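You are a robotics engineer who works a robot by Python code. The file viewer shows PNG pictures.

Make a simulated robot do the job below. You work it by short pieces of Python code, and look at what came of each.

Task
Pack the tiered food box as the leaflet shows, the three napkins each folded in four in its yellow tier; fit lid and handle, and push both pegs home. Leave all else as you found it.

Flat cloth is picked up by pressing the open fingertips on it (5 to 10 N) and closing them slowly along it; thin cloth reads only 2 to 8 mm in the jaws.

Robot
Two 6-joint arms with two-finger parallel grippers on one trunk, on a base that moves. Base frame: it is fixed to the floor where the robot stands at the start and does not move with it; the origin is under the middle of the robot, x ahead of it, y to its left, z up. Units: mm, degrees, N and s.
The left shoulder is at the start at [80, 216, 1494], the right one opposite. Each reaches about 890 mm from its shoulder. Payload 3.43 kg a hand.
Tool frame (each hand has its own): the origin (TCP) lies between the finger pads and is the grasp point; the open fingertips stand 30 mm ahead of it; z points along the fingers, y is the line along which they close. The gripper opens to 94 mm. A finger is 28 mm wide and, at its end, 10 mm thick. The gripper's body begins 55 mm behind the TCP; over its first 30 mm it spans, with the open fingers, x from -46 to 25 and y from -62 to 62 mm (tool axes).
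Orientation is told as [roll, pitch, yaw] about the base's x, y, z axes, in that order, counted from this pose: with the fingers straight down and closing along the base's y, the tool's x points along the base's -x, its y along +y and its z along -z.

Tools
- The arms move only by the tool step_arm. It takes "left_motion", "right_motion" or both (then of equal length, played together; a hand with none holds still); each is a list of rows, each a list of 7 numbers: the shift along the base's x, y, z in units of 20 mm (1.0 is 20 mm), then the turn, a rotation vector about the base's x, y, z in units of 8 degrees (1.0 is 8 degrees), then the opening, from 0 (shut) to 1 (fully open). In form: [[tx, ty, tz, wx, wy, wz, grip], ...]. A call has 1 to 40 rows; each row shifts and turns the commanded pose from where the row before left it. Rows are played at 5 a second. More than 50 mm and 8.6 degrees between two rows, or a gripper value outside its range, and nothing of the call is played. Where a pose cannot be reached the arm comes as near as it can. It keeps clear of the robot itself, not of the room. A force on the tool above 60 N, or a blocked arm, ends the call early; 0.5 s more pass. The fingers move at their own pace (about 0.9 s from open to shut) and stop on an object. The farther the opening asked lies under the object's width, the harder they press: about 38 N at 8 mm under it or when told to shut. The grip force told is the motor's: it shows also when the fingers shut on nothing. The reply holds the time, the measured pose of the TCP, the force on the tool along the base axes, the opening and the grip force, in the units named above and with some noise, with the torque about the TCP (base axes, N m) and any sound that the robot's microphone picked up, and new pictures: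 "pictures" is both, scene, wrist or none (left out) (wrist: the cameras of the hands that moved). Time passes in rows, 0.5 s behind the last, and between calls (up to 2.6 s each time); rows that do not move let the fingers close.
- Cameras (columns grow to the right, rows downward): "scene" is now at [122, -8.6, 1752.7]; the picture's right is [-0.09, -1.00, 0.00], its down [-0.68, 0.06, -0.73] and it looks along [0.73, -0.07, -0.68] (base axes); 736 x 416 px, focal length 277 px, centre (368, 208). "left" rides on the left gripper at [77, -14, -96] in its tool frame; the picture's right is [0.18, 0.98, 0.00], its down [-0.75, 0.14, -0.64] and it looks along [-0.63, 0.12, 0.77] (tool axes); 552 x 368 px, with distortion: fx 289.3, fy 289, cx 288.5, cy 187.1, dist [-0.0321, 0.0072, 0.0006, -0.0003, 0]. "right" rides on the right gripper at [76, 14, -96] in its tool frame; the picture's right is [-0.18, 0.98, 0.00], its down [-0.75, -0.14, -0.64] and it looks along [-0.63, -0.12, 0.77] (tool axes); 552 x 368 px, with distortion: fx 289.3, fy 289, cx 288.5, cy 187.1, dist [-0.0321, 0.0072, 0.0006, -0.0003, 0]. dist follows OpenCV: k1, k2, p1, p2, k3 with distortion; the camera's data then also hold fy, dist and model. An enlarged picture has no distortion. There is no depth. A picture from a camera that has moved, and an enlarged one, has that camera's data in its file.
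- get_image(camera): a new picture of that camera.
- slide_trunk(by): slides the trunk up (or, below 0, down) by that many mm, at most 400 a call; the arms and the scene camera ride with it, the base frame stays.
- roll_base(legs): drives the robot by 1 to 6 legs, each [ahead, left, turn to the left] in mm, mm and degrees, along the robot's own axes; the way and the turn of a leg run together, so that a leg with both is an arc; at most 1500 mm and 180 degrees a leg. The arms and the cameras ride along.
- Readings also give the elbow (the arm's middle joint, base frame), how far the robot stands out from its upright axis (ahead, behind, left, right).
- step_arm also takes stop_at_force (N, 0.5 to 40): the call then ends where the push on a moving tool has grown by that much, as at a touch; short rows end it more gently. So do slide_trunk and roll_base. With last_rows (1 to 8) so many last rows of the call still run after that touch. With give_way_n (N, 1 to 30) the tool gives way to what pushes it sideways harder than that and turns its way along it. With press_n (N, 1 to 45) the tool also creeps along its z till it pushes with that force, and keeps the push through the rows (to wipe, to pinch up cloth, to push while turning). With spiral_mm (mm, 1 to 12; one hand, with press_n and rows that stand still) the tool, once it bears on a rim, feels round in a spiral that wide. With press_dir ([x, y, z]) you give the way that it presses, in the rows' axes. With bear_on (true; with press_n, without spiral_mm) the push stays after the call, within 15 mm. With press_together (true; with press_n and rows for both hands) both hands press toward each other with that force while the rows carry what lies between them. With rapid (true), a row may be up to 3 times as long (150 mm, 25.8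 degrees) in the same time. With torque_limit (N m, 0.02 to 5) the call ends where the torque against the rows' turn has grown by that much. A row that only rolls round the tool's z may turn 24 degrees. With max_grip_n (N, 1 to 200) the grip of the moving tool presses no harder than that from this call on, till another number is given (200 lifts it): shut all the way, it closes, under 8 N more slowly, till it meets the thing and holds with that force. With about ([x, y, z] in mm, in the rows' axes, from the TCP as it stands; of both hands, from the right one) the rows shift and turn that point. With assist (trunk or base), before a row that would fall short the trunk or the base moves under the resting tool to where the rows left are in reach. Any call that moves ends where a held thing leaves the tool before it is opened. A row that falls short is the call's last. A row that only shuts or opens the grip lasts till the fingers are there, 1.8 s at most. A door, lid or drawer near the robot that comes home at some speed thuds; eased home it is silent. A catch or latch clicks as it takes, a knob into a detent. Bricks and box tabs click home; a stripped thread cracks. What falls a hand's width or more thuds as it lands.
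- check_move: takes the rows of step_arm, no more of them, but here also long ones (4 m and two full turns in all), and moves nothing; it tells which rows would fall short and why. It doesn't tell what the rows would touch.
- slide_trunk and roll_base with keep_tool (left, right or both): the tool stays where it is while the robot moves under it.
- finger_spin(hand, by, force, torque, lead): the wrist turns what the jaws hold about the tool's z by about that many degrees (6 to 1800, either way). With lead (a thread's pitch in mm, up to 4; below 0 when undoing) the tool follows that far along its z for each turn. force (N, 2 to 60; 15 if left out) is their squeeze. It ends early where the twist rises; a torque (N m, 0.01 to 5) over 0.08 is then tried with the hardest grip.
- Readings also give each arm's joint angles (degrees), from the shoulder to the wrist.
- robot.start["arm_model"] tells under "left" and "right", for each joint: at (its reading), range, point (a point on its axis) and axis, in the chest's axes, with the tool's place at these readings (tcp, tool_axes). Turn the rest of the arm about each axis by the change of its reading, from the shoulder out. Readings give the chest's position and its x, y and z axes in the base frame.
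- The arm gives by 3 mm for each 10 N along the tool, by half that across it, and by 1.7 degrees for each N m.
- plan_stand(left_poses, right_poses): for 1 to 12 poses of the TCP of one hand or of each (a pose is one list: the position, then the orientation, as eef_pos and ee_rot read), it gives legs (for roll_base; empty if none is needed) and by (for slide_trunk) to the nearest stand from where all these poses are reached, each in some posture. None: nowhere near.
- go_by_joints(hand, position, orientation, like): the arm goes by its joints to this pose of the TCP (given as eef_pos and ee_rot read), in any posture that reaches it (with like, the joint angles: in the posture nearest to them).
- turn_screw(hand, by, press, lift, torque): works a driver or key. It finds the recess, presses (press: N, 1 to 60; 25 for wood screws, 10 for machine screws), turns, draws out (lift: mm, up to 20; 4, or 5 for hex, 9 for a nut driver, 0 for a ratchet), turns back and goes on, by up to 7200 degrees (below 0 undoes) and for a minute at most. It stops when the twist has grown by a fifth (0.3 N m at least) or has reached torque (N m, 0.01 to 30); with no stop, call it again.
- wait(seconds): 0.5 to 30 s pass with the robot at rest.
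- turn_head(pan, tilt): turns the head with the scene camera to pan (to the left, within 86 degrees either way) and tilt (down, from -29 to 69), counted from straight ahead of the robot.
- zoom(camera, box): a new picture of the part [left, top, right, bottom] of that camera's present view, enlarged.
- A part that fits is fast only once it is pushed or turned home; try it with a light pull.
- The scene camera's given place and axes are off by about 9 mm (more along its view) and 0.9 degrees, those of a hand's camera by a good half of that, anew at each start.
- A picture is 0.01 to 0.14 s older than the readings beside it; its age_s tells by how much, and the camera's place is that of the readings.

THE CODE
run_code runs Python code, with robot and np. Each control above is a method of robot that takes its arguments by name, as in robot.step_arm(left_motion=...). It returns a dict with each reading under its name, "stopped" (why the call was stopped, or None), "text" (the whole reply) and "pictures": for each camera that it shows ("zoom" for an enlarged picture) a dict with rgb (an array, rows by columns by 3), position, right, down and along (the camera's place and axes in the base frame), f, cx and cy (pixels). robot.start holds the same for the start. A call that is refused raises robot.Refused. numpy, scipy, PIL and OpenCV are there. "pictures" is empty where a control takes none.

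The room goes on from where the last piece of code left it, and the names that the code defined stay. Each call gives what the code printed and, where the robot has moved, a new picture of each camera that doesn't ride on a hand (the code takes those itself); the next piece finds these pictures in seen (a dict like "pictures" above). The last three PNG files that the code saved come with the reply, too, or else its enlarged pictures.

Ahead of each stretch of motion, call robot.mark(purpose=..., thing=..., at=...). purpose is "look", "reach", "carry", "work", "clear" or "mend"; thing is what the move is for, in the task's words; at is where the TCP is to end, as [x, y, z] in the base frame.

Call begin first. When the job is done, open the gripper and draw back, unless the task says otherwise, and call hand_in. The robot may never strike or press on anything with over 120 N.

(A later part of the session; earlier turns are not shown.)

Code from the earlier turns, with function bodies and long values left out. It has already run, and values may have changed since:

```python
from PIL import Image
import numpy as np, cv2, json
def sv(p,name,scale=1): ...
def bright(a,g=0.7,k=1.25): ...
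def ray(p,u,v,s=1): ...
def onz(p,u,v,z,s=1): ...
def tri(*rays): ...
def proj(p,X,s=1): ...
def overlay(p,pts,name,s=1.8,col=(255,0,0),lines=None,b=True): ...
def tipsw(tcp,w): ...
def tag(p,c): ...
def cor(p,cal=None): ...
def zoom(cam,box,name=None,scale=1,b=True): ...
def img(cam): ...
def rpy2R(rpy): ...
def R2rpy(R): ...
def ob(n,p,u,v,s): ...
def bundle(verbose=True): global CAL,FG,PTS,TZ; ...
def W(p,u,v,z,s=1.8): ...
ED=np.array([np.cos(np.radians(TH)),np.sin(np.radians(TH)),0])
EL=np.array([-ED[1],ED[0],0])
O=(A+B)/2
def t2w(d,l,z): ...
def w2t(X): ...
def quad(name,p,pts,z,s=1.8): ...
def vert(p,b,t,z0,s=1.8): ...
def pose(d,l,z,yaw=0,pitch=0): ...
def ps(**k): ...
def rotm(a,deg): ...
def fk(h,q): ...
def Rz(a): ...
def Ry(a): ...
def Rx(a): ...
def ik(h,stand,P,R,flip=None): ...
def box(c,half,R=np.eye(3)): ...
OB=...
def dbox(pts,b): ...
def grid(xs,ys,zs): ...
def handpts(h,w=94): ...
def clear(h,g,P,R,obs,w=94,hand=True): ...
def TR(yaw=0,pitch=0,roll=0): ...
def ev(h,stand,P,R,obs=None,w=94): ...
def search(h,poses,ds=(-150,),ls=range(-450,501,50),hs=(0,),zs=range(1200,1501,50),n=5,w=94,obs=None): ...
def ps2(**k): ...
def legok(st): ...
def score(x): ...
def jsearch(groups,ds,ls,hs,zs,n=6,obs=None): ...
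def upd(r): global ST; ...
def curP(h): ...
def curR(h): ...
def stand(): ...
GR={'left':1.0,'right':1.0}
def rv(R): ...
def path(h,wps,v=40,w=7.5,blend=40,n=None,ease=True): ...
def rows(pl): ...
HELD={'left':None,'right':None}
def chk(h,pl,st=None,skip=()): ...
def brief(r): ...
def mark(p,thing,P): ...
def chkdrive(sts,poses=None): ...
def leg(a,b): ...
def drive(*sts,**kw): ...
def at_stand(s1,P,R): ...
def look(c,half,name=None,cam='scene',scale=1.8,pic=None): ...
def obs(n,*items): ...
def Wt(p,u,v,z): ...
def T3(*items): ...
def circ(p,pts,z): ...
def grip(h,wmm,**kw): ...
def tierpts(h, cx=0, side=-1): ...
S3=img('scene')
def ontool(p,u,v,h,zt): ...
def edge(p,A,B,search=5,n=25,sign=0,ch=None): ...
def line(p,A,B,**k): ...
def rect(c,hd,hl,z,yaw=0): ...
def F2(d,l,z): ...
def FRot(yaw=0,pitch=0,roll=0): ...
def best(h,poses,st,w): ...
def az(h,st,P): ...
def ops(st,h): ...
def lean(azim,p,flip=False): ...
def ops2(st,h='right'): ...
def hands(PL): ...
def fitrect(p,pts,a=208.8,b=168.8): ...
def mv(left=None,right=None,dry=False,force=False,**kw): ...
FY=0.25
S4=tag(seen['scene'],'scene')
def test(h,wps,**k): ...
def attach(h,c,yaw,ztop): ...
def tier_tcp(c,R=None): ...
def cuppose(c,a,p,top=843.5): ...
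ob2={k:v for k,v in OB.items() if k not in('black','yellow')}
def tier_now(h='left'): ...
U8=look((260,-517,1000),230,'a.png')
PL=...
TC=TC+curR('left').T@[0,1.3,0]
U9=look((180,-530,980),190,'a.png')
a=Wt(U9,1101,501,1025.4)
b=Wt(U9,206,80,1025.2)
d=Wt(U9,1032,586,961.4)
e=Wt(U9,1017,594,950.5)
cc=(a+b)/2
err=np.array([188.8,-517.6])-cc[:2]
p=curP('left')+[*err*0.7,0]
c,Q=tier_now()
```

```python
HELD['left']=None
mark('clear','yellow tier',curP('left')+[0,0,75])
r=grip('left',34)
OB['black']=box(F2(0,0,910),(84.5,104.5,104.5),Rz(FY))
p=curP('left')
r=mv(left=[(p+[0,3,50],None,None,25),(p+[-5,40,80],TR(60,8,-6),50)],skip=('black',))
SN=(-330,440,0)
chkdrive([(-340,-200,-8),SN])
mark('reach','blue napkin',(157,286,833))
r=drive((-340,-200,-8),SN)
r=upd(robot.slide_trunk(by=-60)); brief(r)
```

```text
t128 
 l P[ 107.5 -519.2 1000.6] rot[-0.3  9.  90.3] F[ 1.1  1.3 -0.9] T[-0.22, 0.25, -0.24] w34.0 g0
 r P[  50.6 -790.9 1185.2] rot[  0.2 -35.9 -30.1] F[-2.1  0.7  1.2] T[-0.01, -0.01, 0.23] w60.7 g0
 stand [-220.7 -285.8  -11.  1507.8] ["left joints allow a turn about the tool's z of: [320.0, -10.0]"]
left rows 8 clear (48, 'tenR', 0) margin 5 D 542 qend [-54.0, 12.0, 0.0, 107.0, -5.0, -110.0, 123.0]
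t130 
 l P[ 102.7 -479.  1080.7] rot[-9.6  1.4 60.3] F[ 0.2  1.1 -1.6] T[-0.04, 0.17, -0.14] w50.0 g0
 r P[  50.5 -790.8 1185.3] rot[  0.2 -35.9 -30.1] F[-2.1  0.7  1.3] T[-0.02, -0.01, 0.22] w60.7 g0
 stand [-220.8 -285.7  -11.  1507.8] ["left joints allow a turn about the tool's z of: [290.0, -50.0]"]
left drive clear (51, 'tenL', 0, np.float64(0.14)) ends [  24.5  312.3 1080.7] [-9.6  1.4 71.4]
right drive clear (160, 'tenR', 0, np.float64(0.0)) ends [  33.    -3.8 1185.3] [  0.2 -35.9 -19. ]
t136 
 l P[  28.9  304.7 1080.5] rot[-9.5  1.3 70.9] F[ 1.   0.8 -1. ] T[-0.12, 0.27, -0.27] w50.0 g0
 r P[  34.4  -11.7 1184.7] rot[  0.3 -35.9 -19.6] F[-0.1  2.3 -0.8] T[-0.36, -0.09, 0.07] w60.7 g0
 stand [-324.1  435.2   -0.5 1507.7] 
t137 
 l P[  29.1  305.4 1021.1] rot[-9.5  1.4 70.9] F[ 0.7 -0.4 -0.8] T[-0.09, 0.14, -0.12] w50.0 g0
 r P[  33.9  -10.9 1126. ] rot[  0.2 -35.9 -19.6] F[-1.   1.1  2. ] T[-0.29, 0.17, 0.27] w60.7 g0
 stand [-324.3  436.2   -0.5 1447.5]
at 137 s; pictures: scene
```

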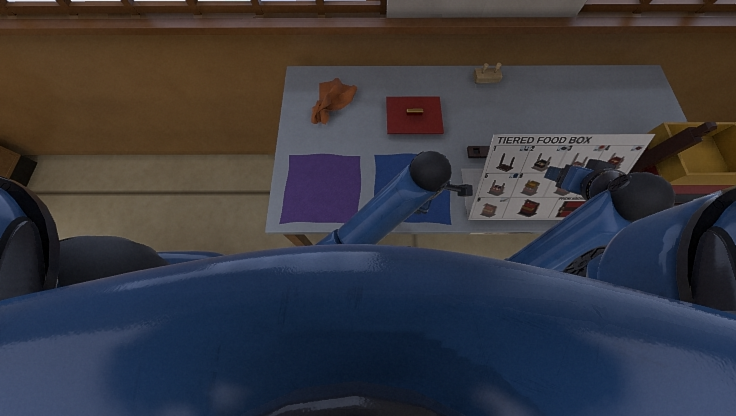

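```python
def topdown(p,d0,d1,l0,l1,z=803.5,k=2.0,name=None,gridstep=50):
    dd,ll=np.meshgrid(np.arange(d1,d0,-1/k),np.arange(l1,l0,-1/k),indexing='ij')
    X=O+dd.reshape(-1,1)*ED+ll.reshape(-1,1)*EL+[0,0,z]; uv=proj(cor(p),X).reshape(*dd.shape,2).astype(np.float32)
    a=cv2.remap(p['rgb'],uv[...,0],uv[...,1],cv2.INTER_CUBIC)
    if name:
        b=np.ascontiguousarray(bright(a))
        for d in range(int(np.ceil(d0/gridstep))*gridstep,int(d1)+1,gridstep):
            for l in range(int(np.ceil(l0/gridstep))*gridstep,int(l1)+1,gridstep):
                cv2.drawMarker(b,(int((l1-l)*k),int((d1-d)*k)),(255,255,0),cv2.MARKER_CROSS,7,1)
            cv2.putText(b,str(d),(2,int((d1-d)*k)+4),0,0.45,(0,0,0),1,cv2.LINE_AA)
        for l in range(int(np.ceil(l0/gridstep))*gridstep,int(l1)+1,gridstep): cv2.putText(b,str(l),(int((l1-l)*k)-14,12),0,0.45,(0,0,0),1,cv2.LINE_AA)
        Image.fromarray(b).save(name)
    return a,dd,ll
def mask(a,col):
    h=cv2.cvtColor(a,cv2.COLOR_RGB2HSV).astype(int); H,S,V=h[...,0],h[...,1],h[...,2]
    m={'blue':(H>103)&(H<122)&(S>105),'purple':(H>=122)&(H<150)&(S>70),'orange':(H>4)&(H<17)&(S>110)}[col]
    m=cv2.morphologyEx(m.astype(np.uint8),cv2.MORPH_OPEN,np.ones((5,5),np.uint8))
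    n,lab,st,_=cv2.connectedComponentsWithStats(m); return lab==(1+np.argmax(st[1:,4]))
def outline(p,col,box_,z=803.5):
    a,dd,ll=topdown(p,*box_,z=z); m=mask(a,col); d=dd[m]; l=ll[m]; P=np.c_[d,l]
    C=[P[np.argmax(P@v)] for v in[(-1,1),(-1,-1),(1,-1),(1,1)]]
    print(col,'area',m.sum()/4,'centre',P.mean(0),'corners NL,NR,FR,FL',np.round(C).tolist()); return P
N1=look((165,440,803),400)
topdown(N1,-20,340,100,790,name='a.png'); Pp=outline(N1,'purple',(-20,340,440,790))
topdown(S3,-20,340,100,790,name='b.png'); Pb=outline(S3,'blue',(-20,340,110,450)); _=outline(S4,'blue',(-20,340,110,450))
N2=look((520,570,810),220,'c.png')
```

```text
purple area 65614.5 centre [160.9 597.5] corners NL,NR,FR,FL [[26.0, 730.0], [48.0, 494.0], [284.0, 467.0], [286.0, 724.0]]
blue area 51164.5 centre [145.3 306.6] corners NL,NR,FR,FL [[32.0, 417.0], [30.0, 163.0], [292.0, 306.0], [288.0, 414.0]]
blue area 53754.0 centre [148.3 304.9] corners NL,NR,FR,FL [[32.0, 418.0], [29.0, 164.0], [294.0, 290.0], [288.0, 414.0]]
at 137 s; pictures: a.png, b.png, c.png
```

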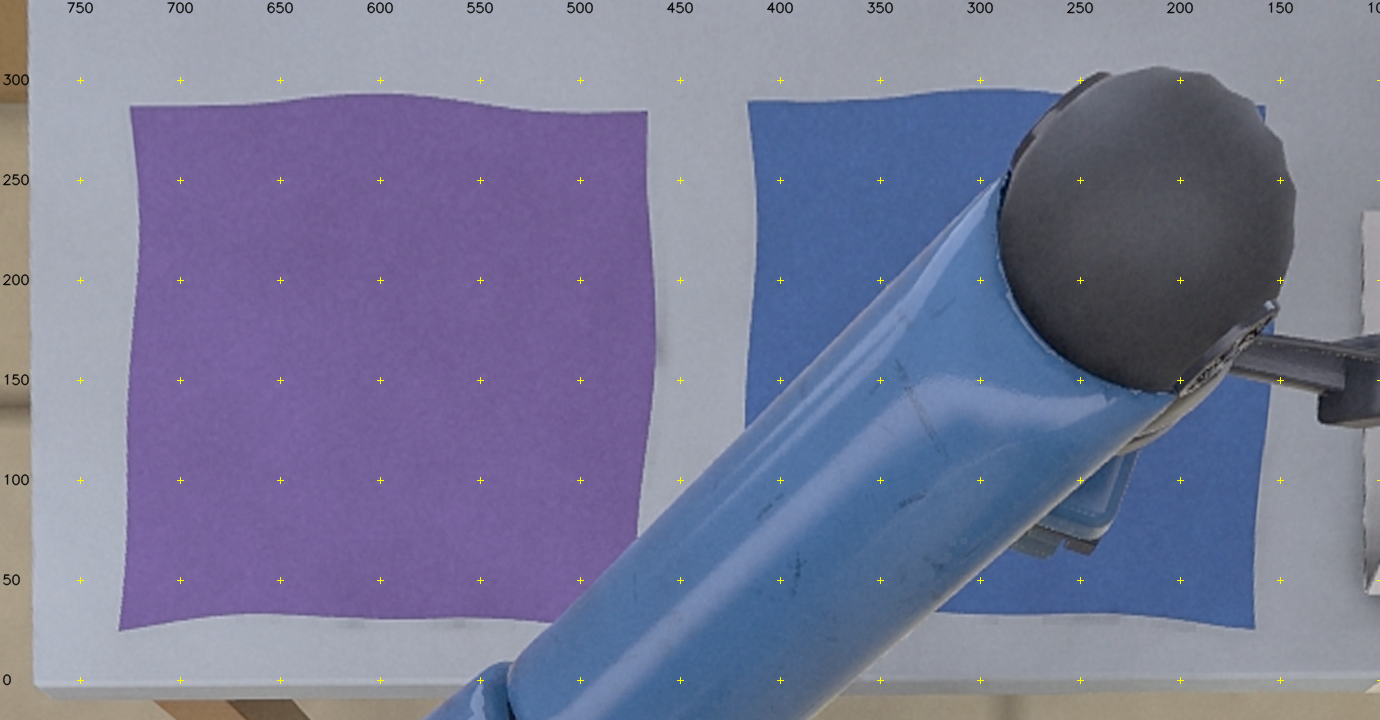

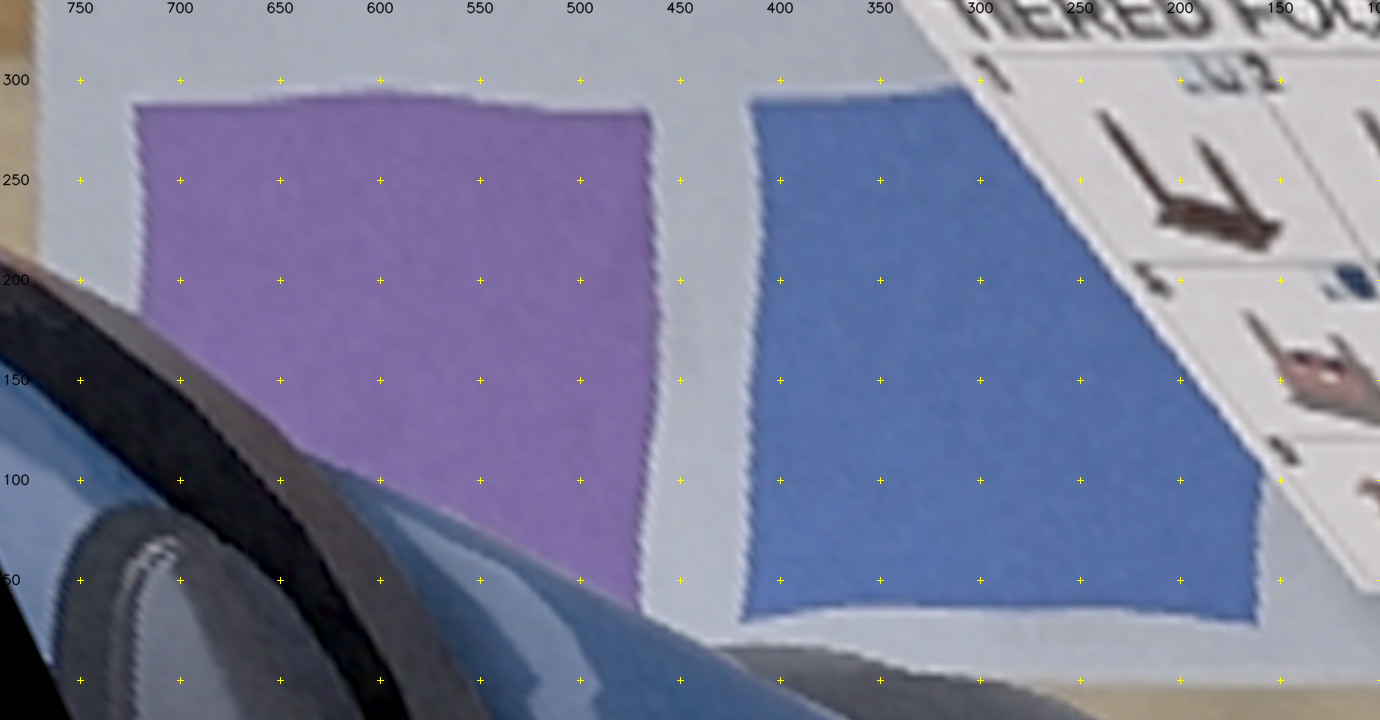

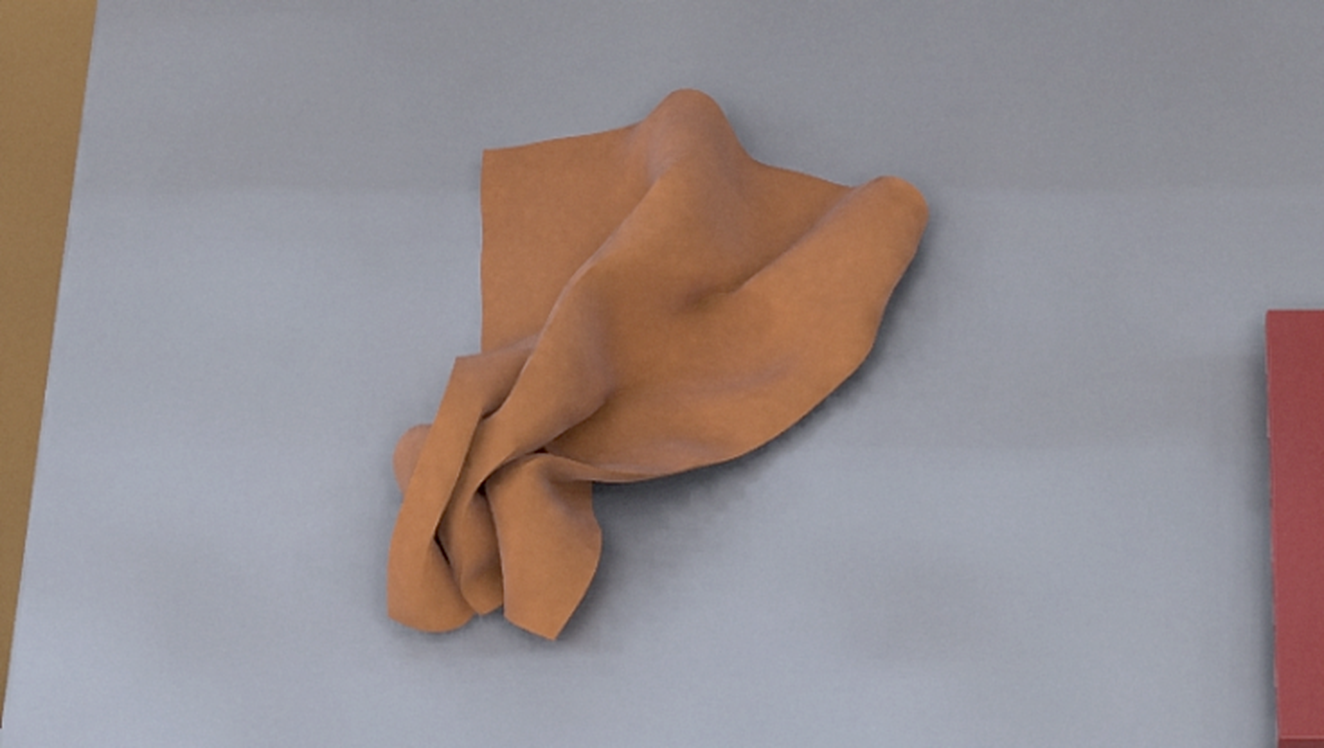

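```python
wl=[((110,560,960),TR(-20),56),((160.5,662,880),TR(-90),56),((160.5,662,839),None,56,20)]
wr=[((50,200,1040),TR(20,15),56),((130,470,930),TR(80),56),((158.5,528,880),TR(90),56),((158.5,528,839),None,56,20)]
PL=mv(left=wl,right=wr,dry=True,blend=30); print(hands(PL))
```

```text
left rows 25 clear (36, 'table', 25) margin 4 D 570 qend [2.0, 8.0, 0.0, 80.0, 0.0, -88.0, -92.0]
right rows 25 clear (36, 'table', 25) margin 4 D 649 qend [-38.0, 29.0, 0.0, 49.0, -0.0, -78.0, -53.0]
every row is in reach
(32, 21)
at 137 s; pictures: scene
```

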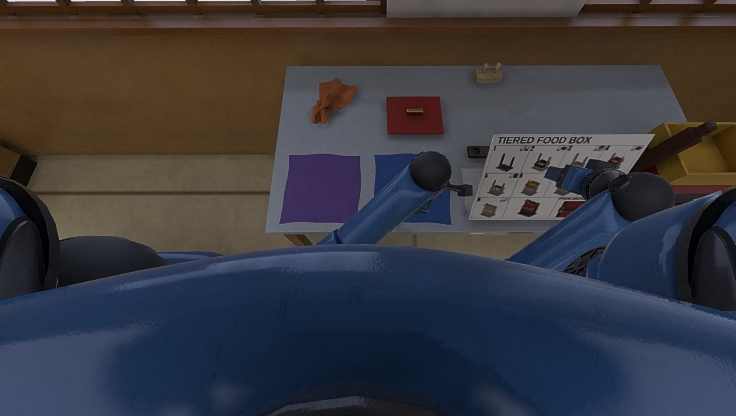

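```python
mark('reach','purple napkin',(160,595,833))
r=mv(left=wl,right=wr,blend=30,quiet=True)
def both(name,box_=(0,0,552,368),k=1.2):
    a=zoom('left',box_); b=zoom('right',box_)
    im=np.hstack([bright(a['rgb']),bright(b['rgb'])]); Image.fromarray(im).resize((int(im.shape[1]*k),int(im.shape[0]*k)),Image.LANCZOS).save(name); return a,b
_=both('a.png')
```

```text
t142 
 l P[159.9 663.6 838.3] rot[  0.   0. -90.] F[-0.7  0.9  0.2] T[-0.13, 0.15, -0.15] w56.2 g0
 r P[159.  529.  838.9] rot[ 0.2  0.2 90.1] F[ 1.2 -1.1  1.8] T[0.24, 0.11, 0.33] w57.7 g0
 stand [-324.5  437.2   -0.5 1447.5] ["left joints allow a turn about the tool's z of: [80.0, -260.0]", "right joints allow a turn about the tool's z of: [220.0, -120.0]"]
at 142 s; pictures: scene, a.png
```

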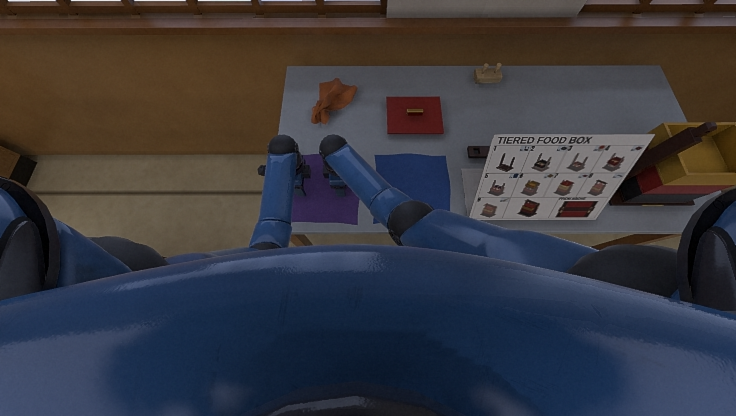

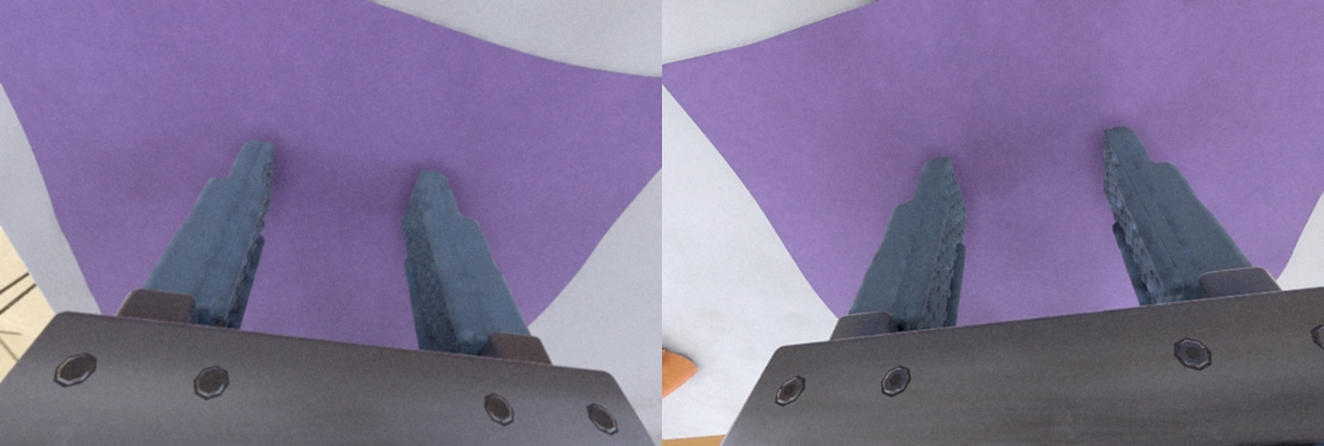

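```python
def pinch(hs,n=7,still=6,steps=10,**kw):
    a={}
    for h in hs:
        g=GR[h]; a[h+'_motion']=[[0,0,0,0,0,0,float(x)] for x in [g]*still+list(np.linspace(g,0,steps+1)[1:])+[0,0]]; GR[h]=0
    r=upd(robot.step_arm(**a,press_n=n,**kw)); brief(r); return r
mark('work','purple napkin',(160,595,833))
r=pinch(['left','right'])
_=both('a.png')
N3=look((165,595,803),220,'b.png')
```

```text
t149 
 l P[160.5 662.7 831.2] rot[  0.2  -0.1 -90.1] F[ 0.5 -0.5  9.2] T[-0.09, 0.23, -0.12] w2.2 g38
 r P[158.4 529.6 831.1] rot[-0.2 -0.2 90.1] F[1.2 1.4 6.7] T[-0.12, 0.2, 0.15] w8.1 g10
 stand [-326.2  436.3   -0.5 1447.6] ["left joints allow a turn about the tool's z of: [80.0, -260.0]", "right joints allow a turn about the tool's z of: [220.0, -120.0]"]
at 149 s; pictures: scene, a.png, b.png
```

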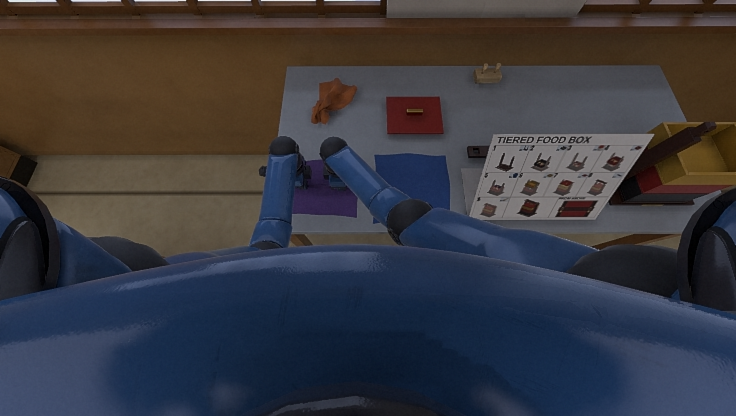

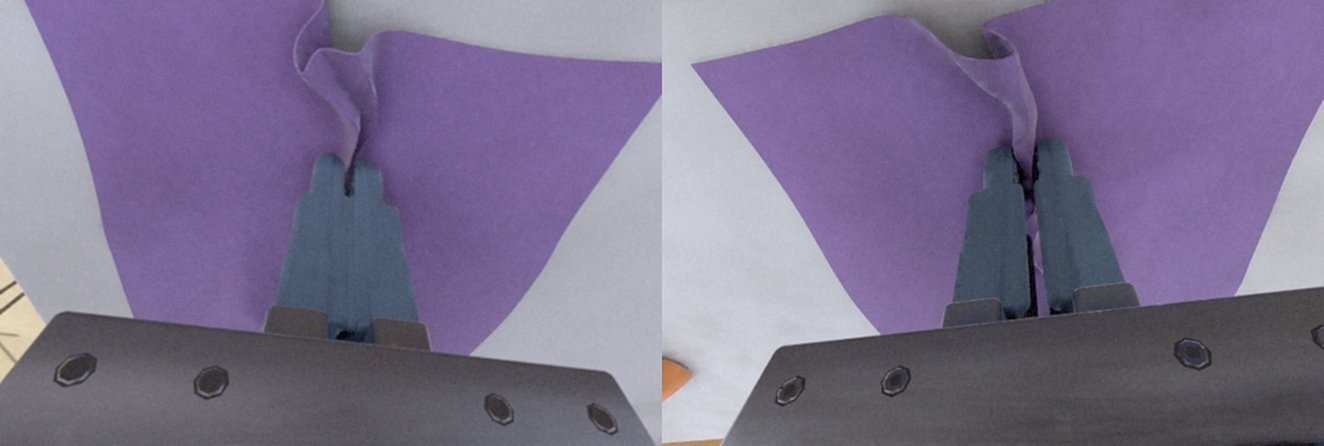

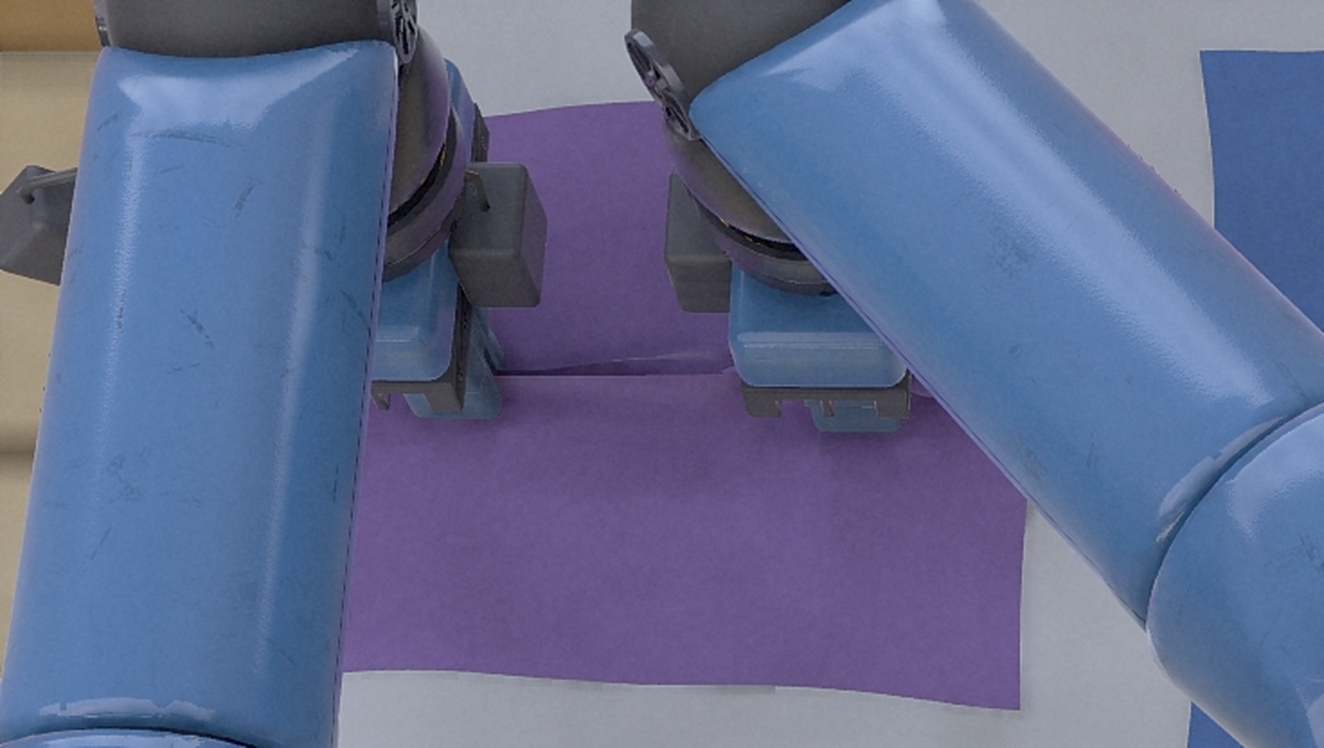

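```python
pl,pr=curP('left'),curP('right')
r=mv(left=[(pl+[0,0,8],None,0,5),((175,662.7,965),None,0)],right=[(pr+[0,0,8],None,0,5),((173,529.6,965),None,0)],v=18,max_grip_n=200,quiet=True,blend=3)
_=both('a.png')
N4=look((165,595,860),220,'b.png')
```

```text
t151 
 l P[174.3 662.9 961.4] rot[  0.    0.  -90.1] F[-0.1  0.8 -1.3] T[-0.13, 0.11, -0.19] w2.2 g38
 r P[172.8 529.  962.3] rot[-0.  -0.1 90.1] F[-0.5 -0.6 -1. ] T[0.03, -0.07, -0.09] w6.7 g5
 stand [-324.4  437.1   -0.5 1447.5] ["left joints allow a turn about the tool's z of: [80.0, -260.0]", "right joints allow a turn about the tool's z of: [220.0, -110.0]"]
at 152 s; pictures: scene, a.png, b.png
```

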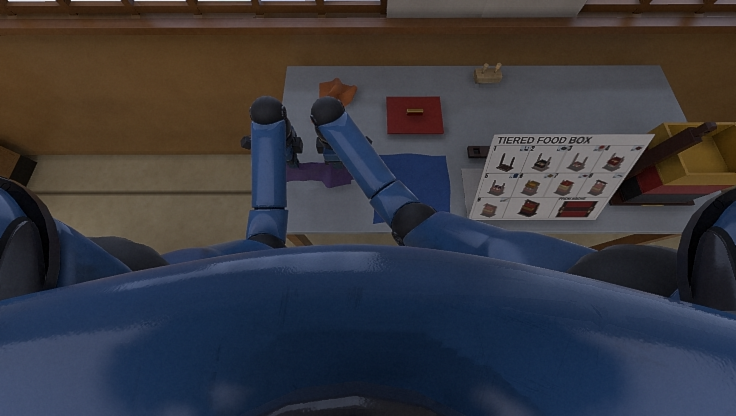

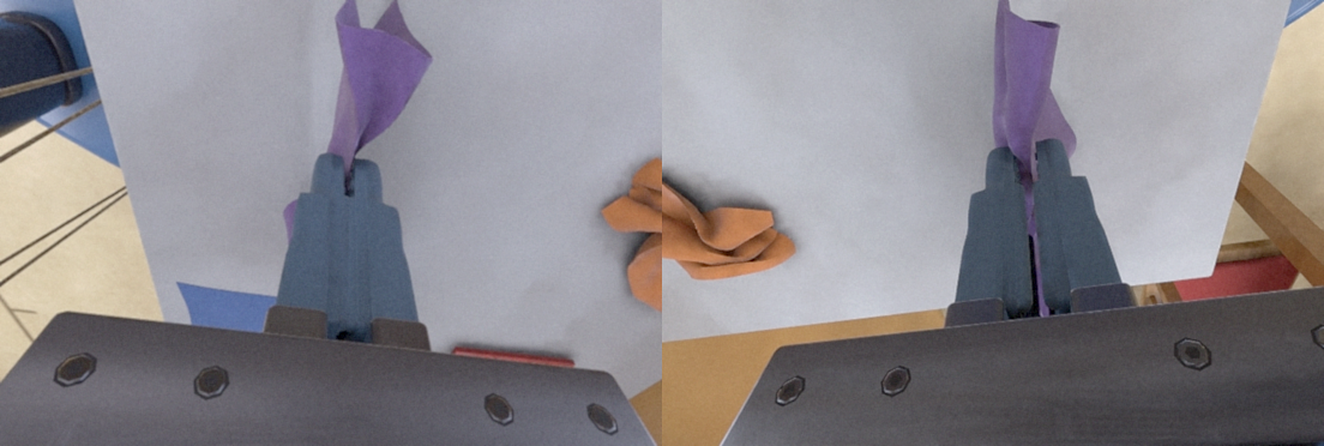

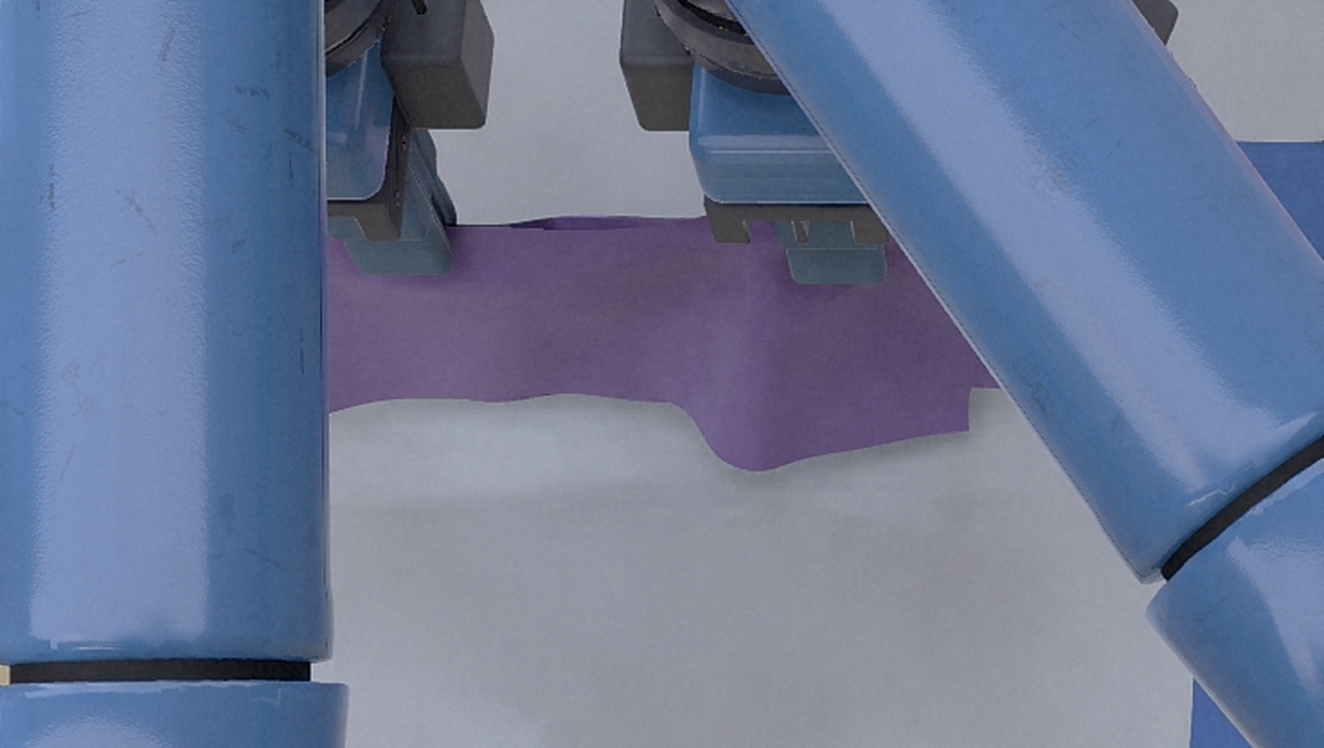

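```python
def laypath(l,y,d0,d1):
    return [((d0,l,955),TR(y),None,20),((d0-15,l,928),None,None),((d0-75,l,875),TR(y,10),None),((d1+35,l,845),TR(y,26),None),((d1,l,837),TR(y,30),None,10)]
r=mv(left=laypath(663,-90,245,60),right=laypath(529,90,243.5,58.5),v=15,blend=20)
_=both('a.png')
N5=look((140,595,810),220,'b.png')
```

```text
left rows 21 clear (26, 'table', 21) margin 6 D 567 qend [4.0, -23.0, 0.0, 104.0, 2.0, -51.0, -94.0]
right rows 21 clear (26, 'table', 21) margin 14 D 647 qend [-57.0, 3.0, 0.0, 80.0, -27.0, -68.0, -27.0]
t156 
 l P[ 60.2 663.  837.5] rot[ 29.8  -0.2 -89.8] F[-0.6  0.4 -0.5] T[-0.07, -0.09, -0.1] w2.2 g38
 r P[ 59.9 529.  837.5] rot[-29.8   0.1  90. ] F[0.5 0.5 0.1] T[-0.17, 0.04, 0.12] w6.7 g5
 stand [-324.6  437.    -0.5 1447.5] ["left joints allow a turn about the tool's z of: [70.0, -260.0]", "right joints allow a turn about the tool's z of: [200.0, -140.0]"]
at 156 s; pictures: scene, a.png, b.png
```

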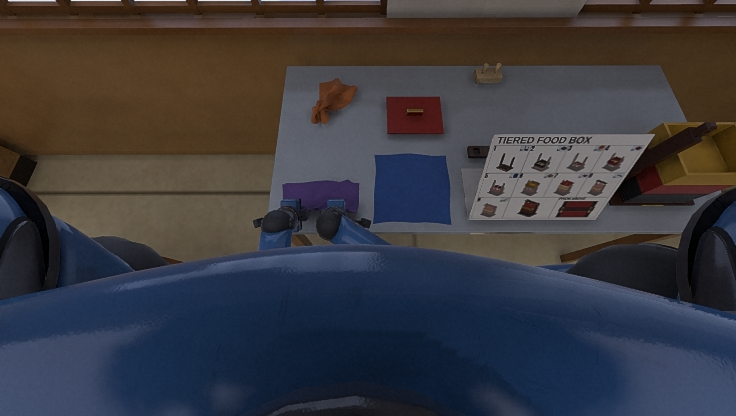

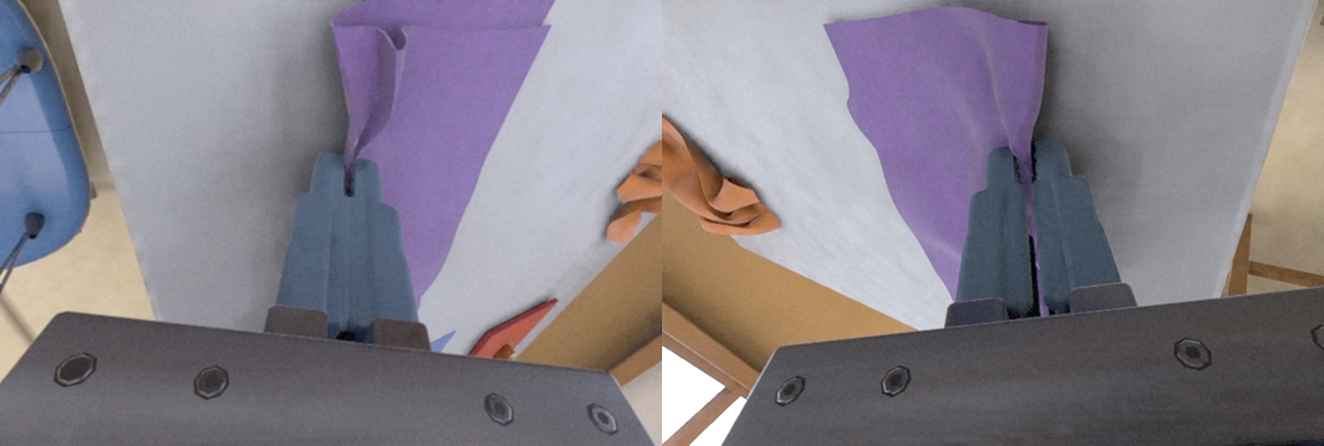

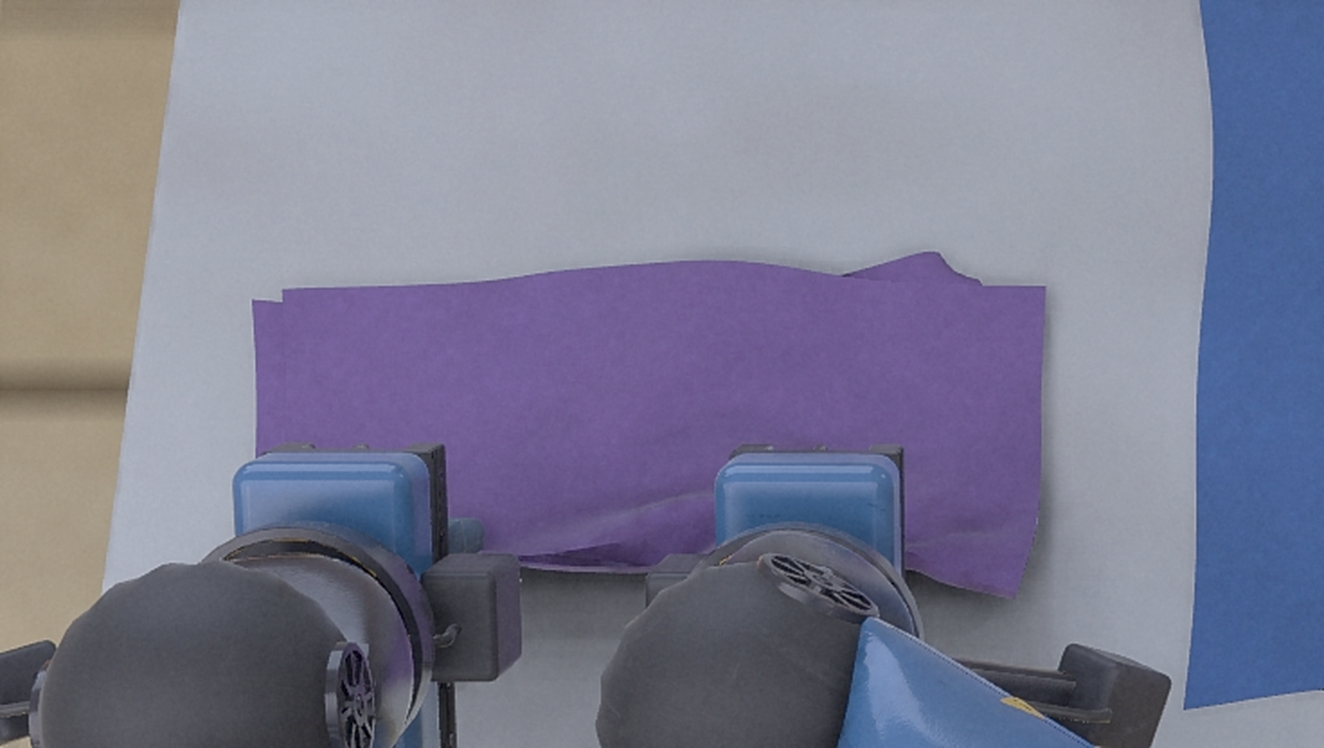

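```python
mark('clear','purple napkin',(20,595,900))
pl,pr=curP('left'),curP('right')
def rel(p): return [(p+[0,0,2],None,10,1),(p+[-3,0,6],None,24,2),(p+[-22,0,22],None,34,8),(p+[-45,0,65],None,50,20)]
r=mv(left=rel(pl),right=rel(pr),blend=3,quiet=True)
_=both('a.png')
N6=look((120,595,810),200,'b.png')
```

```text
right hand would fall short: row 6, 7, 8, 9, 10, 11, 12 (row 6: the arm would meet the robot's body; short by 5.0 mm and 0.0 degrees; no clear posture reaches the last pose from here; it does with the base 0.0 mm ahead and 100.0 to the left; it does with the tool turned by [-3.0, 15.0, 0.0] degrees about the base axes; with assist the robot looks for a place from which the rows are in reach)
Traceback (most recent call last):
  File "code96", line 5, in <module>
    r=mv(left=rel(pl),right=rel(pr),blend=3,quiet=True)
  File "code52", line 20, in mv
    if 'every row is in reach' not in t: print(t); raise RuntimeError('not moved')
                                                   ^^^^^^^^^^^^^^^^^^^^^^^^^^^^^^^
RuntimeError: not moved
at 156 s; pictures: scene
```

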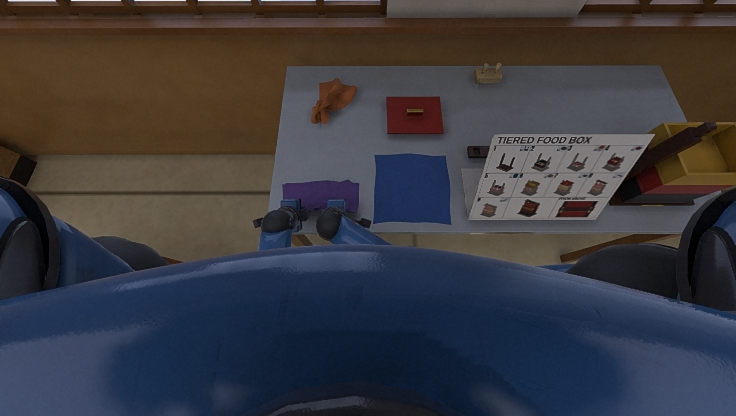

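```python
def rel(p,y): return [(p+[0,0,2],None,10,1),(p+[-3,0,6],TR(y,28),24,2),(p+[-24,0,22],TR(y,20),34,8),(p+[-35,0,70],TR(y,12),50,20)]
r=mv(left=rel(pl,-90),right=rel(pr,90),blend=3,quiet=True)
_=both('a.png')
N6=look((120,595,810),200,'b.png')
```

```text
t159 
 l P[ 24.8 663.1 906.6] rot[ 12.1   0.  -90.3] F[ 2.  -0.2 -1.4] T[0.0, 0.25, -0.22] w50.3 g0
 r P[ 24.4 528.7 906.8] rot[-12.1  -0.1  89.8] F[ 0.6  0.9 -2. ] T[-0.15, -0.04, -0.11] w50.0 g0
 stand [-324.7  437.1   -0.5 1447.5] ["left joints allow a turn about the tool's z of: [80.0, -260.0]", "right joints allow a turn about the tool's z of: [210.0, -130.0]"]
at 159 s; pictures: scene, a.png, b.png
```

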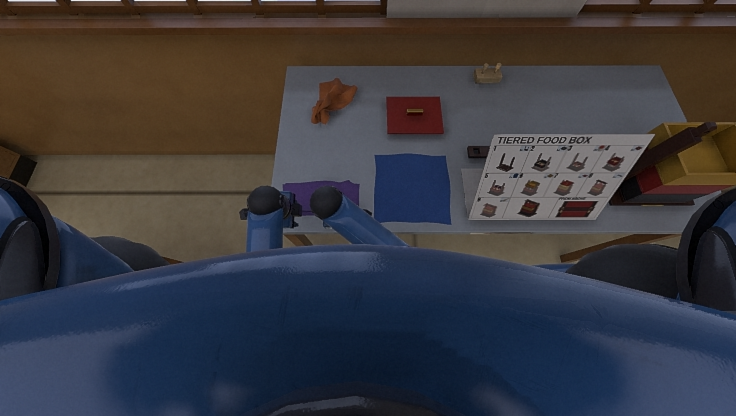

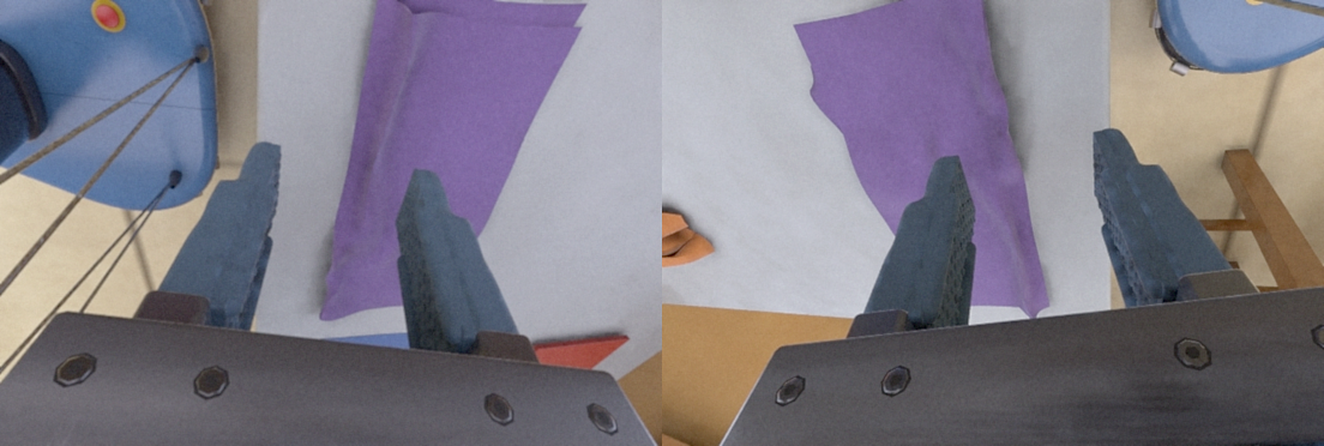

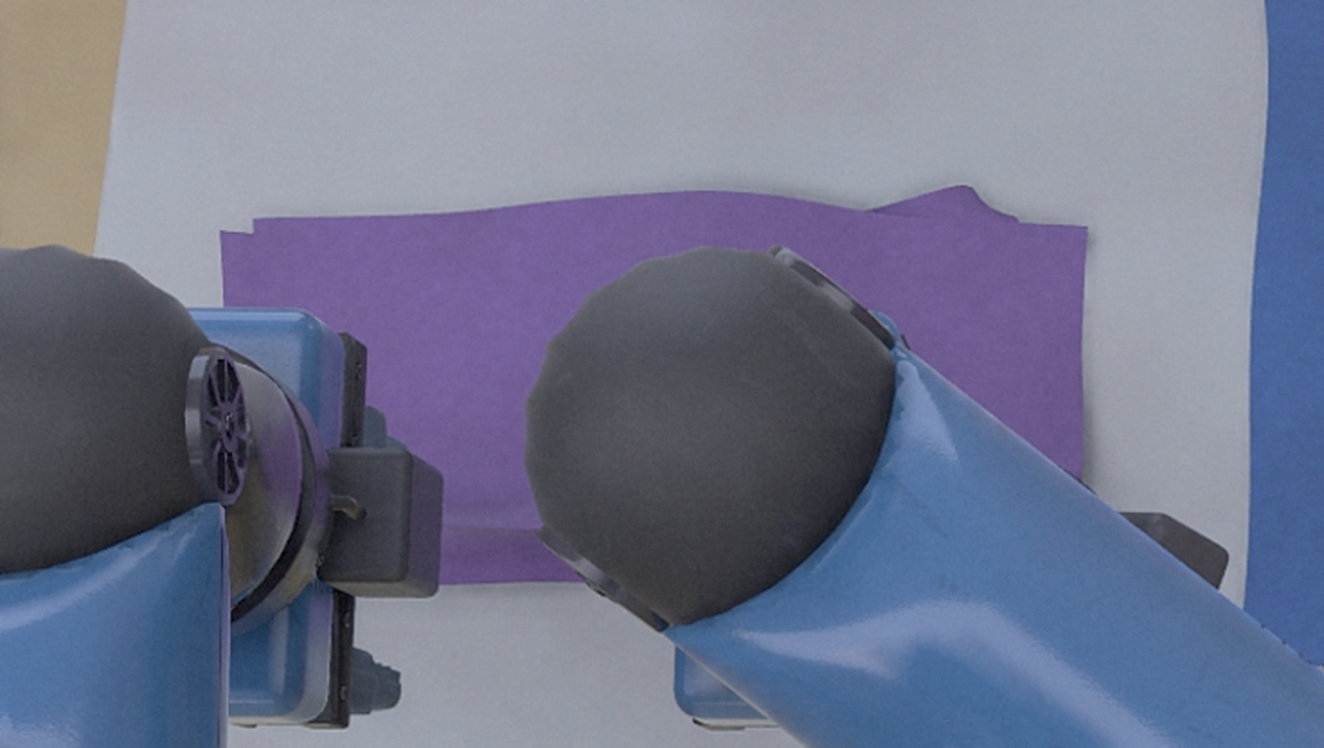

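```python
wl=[((90,520,915),TR(-90,4),40),((161,384,885),TR(-90),34),((161,384,838),None,34,20)]
wr=[((70,340,925),TR(0,4),40),((150,205,900),TR(-80),34),((160,188,875),TR(-90),34),((160,188,838),None,34,20)]
PL=mv(left=wl,right=wr,dry=True,blend=25); print(hands(PL))
```

```text
left rows 28 clear (36, 'table', 28) margin 16 D 631 qend [-33.0, 23.0, 0.0, 58.0, 0.0, -81.0, -56.0]
right rows 28 clear (33, 'leaf', 26) margin 14 D 575 qend [4.0, 9.0, 0.0, 78.0, -0.0, -87.0, 85.0]
every row is in reach
(6, 22)
at 159 s; pictures: scene
```

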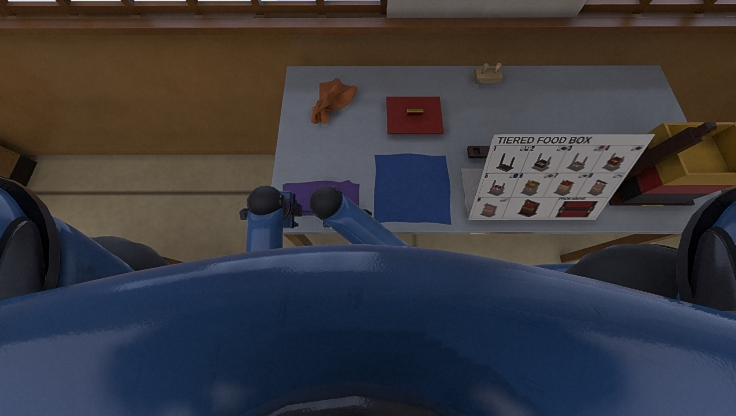

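```python
wl=[((90,540,915),TR(-90,4),40,14),((161,384,880),TR(-90),34,16),((161,384,838),None,34,20)]
PL=mv(left=wl,right=wr,dry=True,blend=25); print(hands(PL))
assert hands(PL)[0]>25
mark('reach','blue napkin',(160,286,833))
r=mv(left=wl,right=wr,blend=25,quiet=True)
N7=look((130,595,810),200); topdown(N7,0,230,430,770,k=3.5,name='a.png')
_=both('b.png')
```

```text
left rows 28 clear (36, 'table', 28) margin 16 D 631 qend [-33.0, 23.0, 0.0, 58.0, 0.0, -81.0, -56.0]
right rows 28 clear (33, 'leaf', 26) margin 14 D 575 qend [4.0, 9.0, 0.0, 78.0, -0.0, -87.0, 85.0]
every row is in reach
(39, 24)
t166 
 l P[161.1 383.3 838.6] rot[  0.3  -0.1 -90.1] F[-0.5  0.2 -1. ] T[0.0, -0.03, -0.1] w35.1 g0
 r P[159.6 187.9 838.4] rot[  0.2   0.3 -89.8] F[0.3 0.3 1.3] T[-0.12, -0.09, 0.2] w35.1 g0
 stand [-324.5  436.8   -0.5 1447.5] ["left joints allow a turn about the tool's z of: [110.0, -220.0]", "right joints allow a turn about the tool's z of: [80.0, -250.0]"]
at 166 s; pictures: scene, a.png, b.png
```

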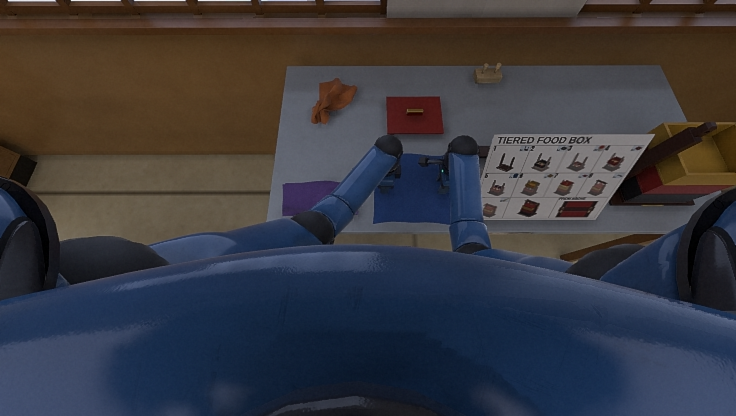

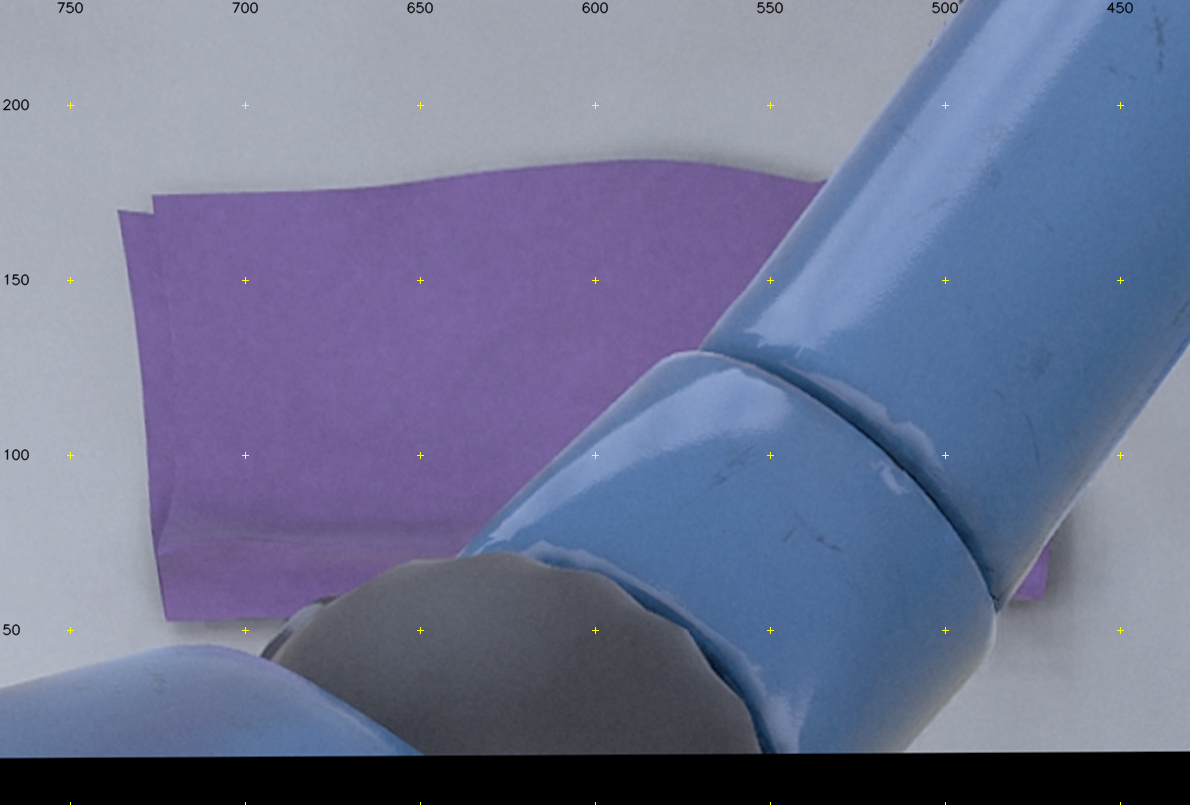

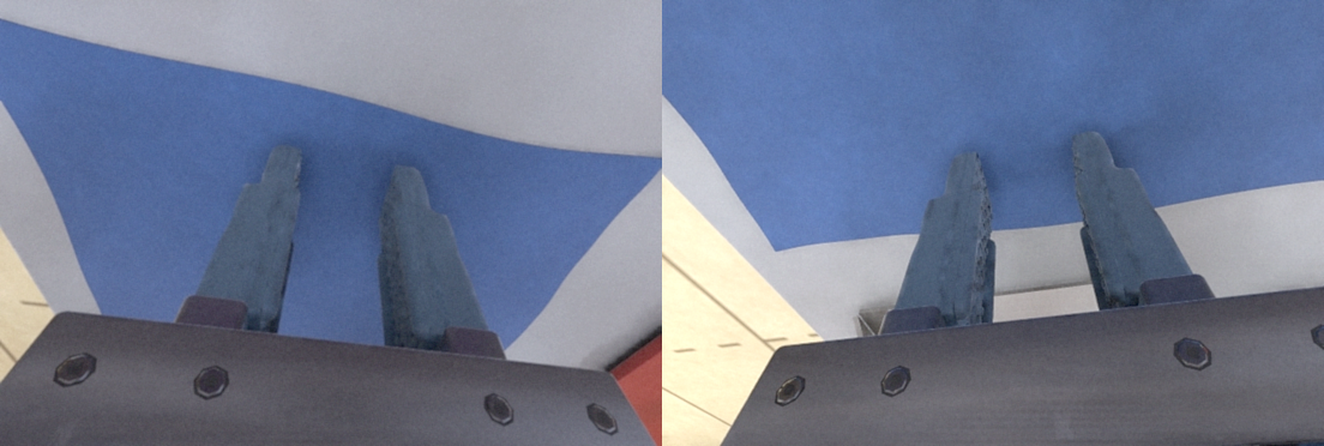

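```python
mark('work','blue napkin',(160,286,833))
r=pinch(['left','right'],still=4,steps=8,max_grip_n=200)
_=both('a.png')
N8=look((165,286,803),220,'b.png')
```

```text
t175 
 l P[161.3 382.8 831.3] rot[  0.4  -0.1 -90.1] F[0.2 0.9 8.5] T[-0.06, 0.21, -0.26] w1.9 g38
 r P[159.8 188.6 831.1] rot[  0.4  -0.2 -89.8] F[-1.3 -0.1  6.3] T[-0.07, -0.33, 0.04] w1.9 g38
 stand [-326.5  437.4   -0.5 1447.6] ["left joints allow a turn about the tool's z of: [110.0, -220.0]", "right joints allow a turn about the tool's z of: [80.0, -250.0]"]
at 175 s; pictures: scene, a.png, b.png
```

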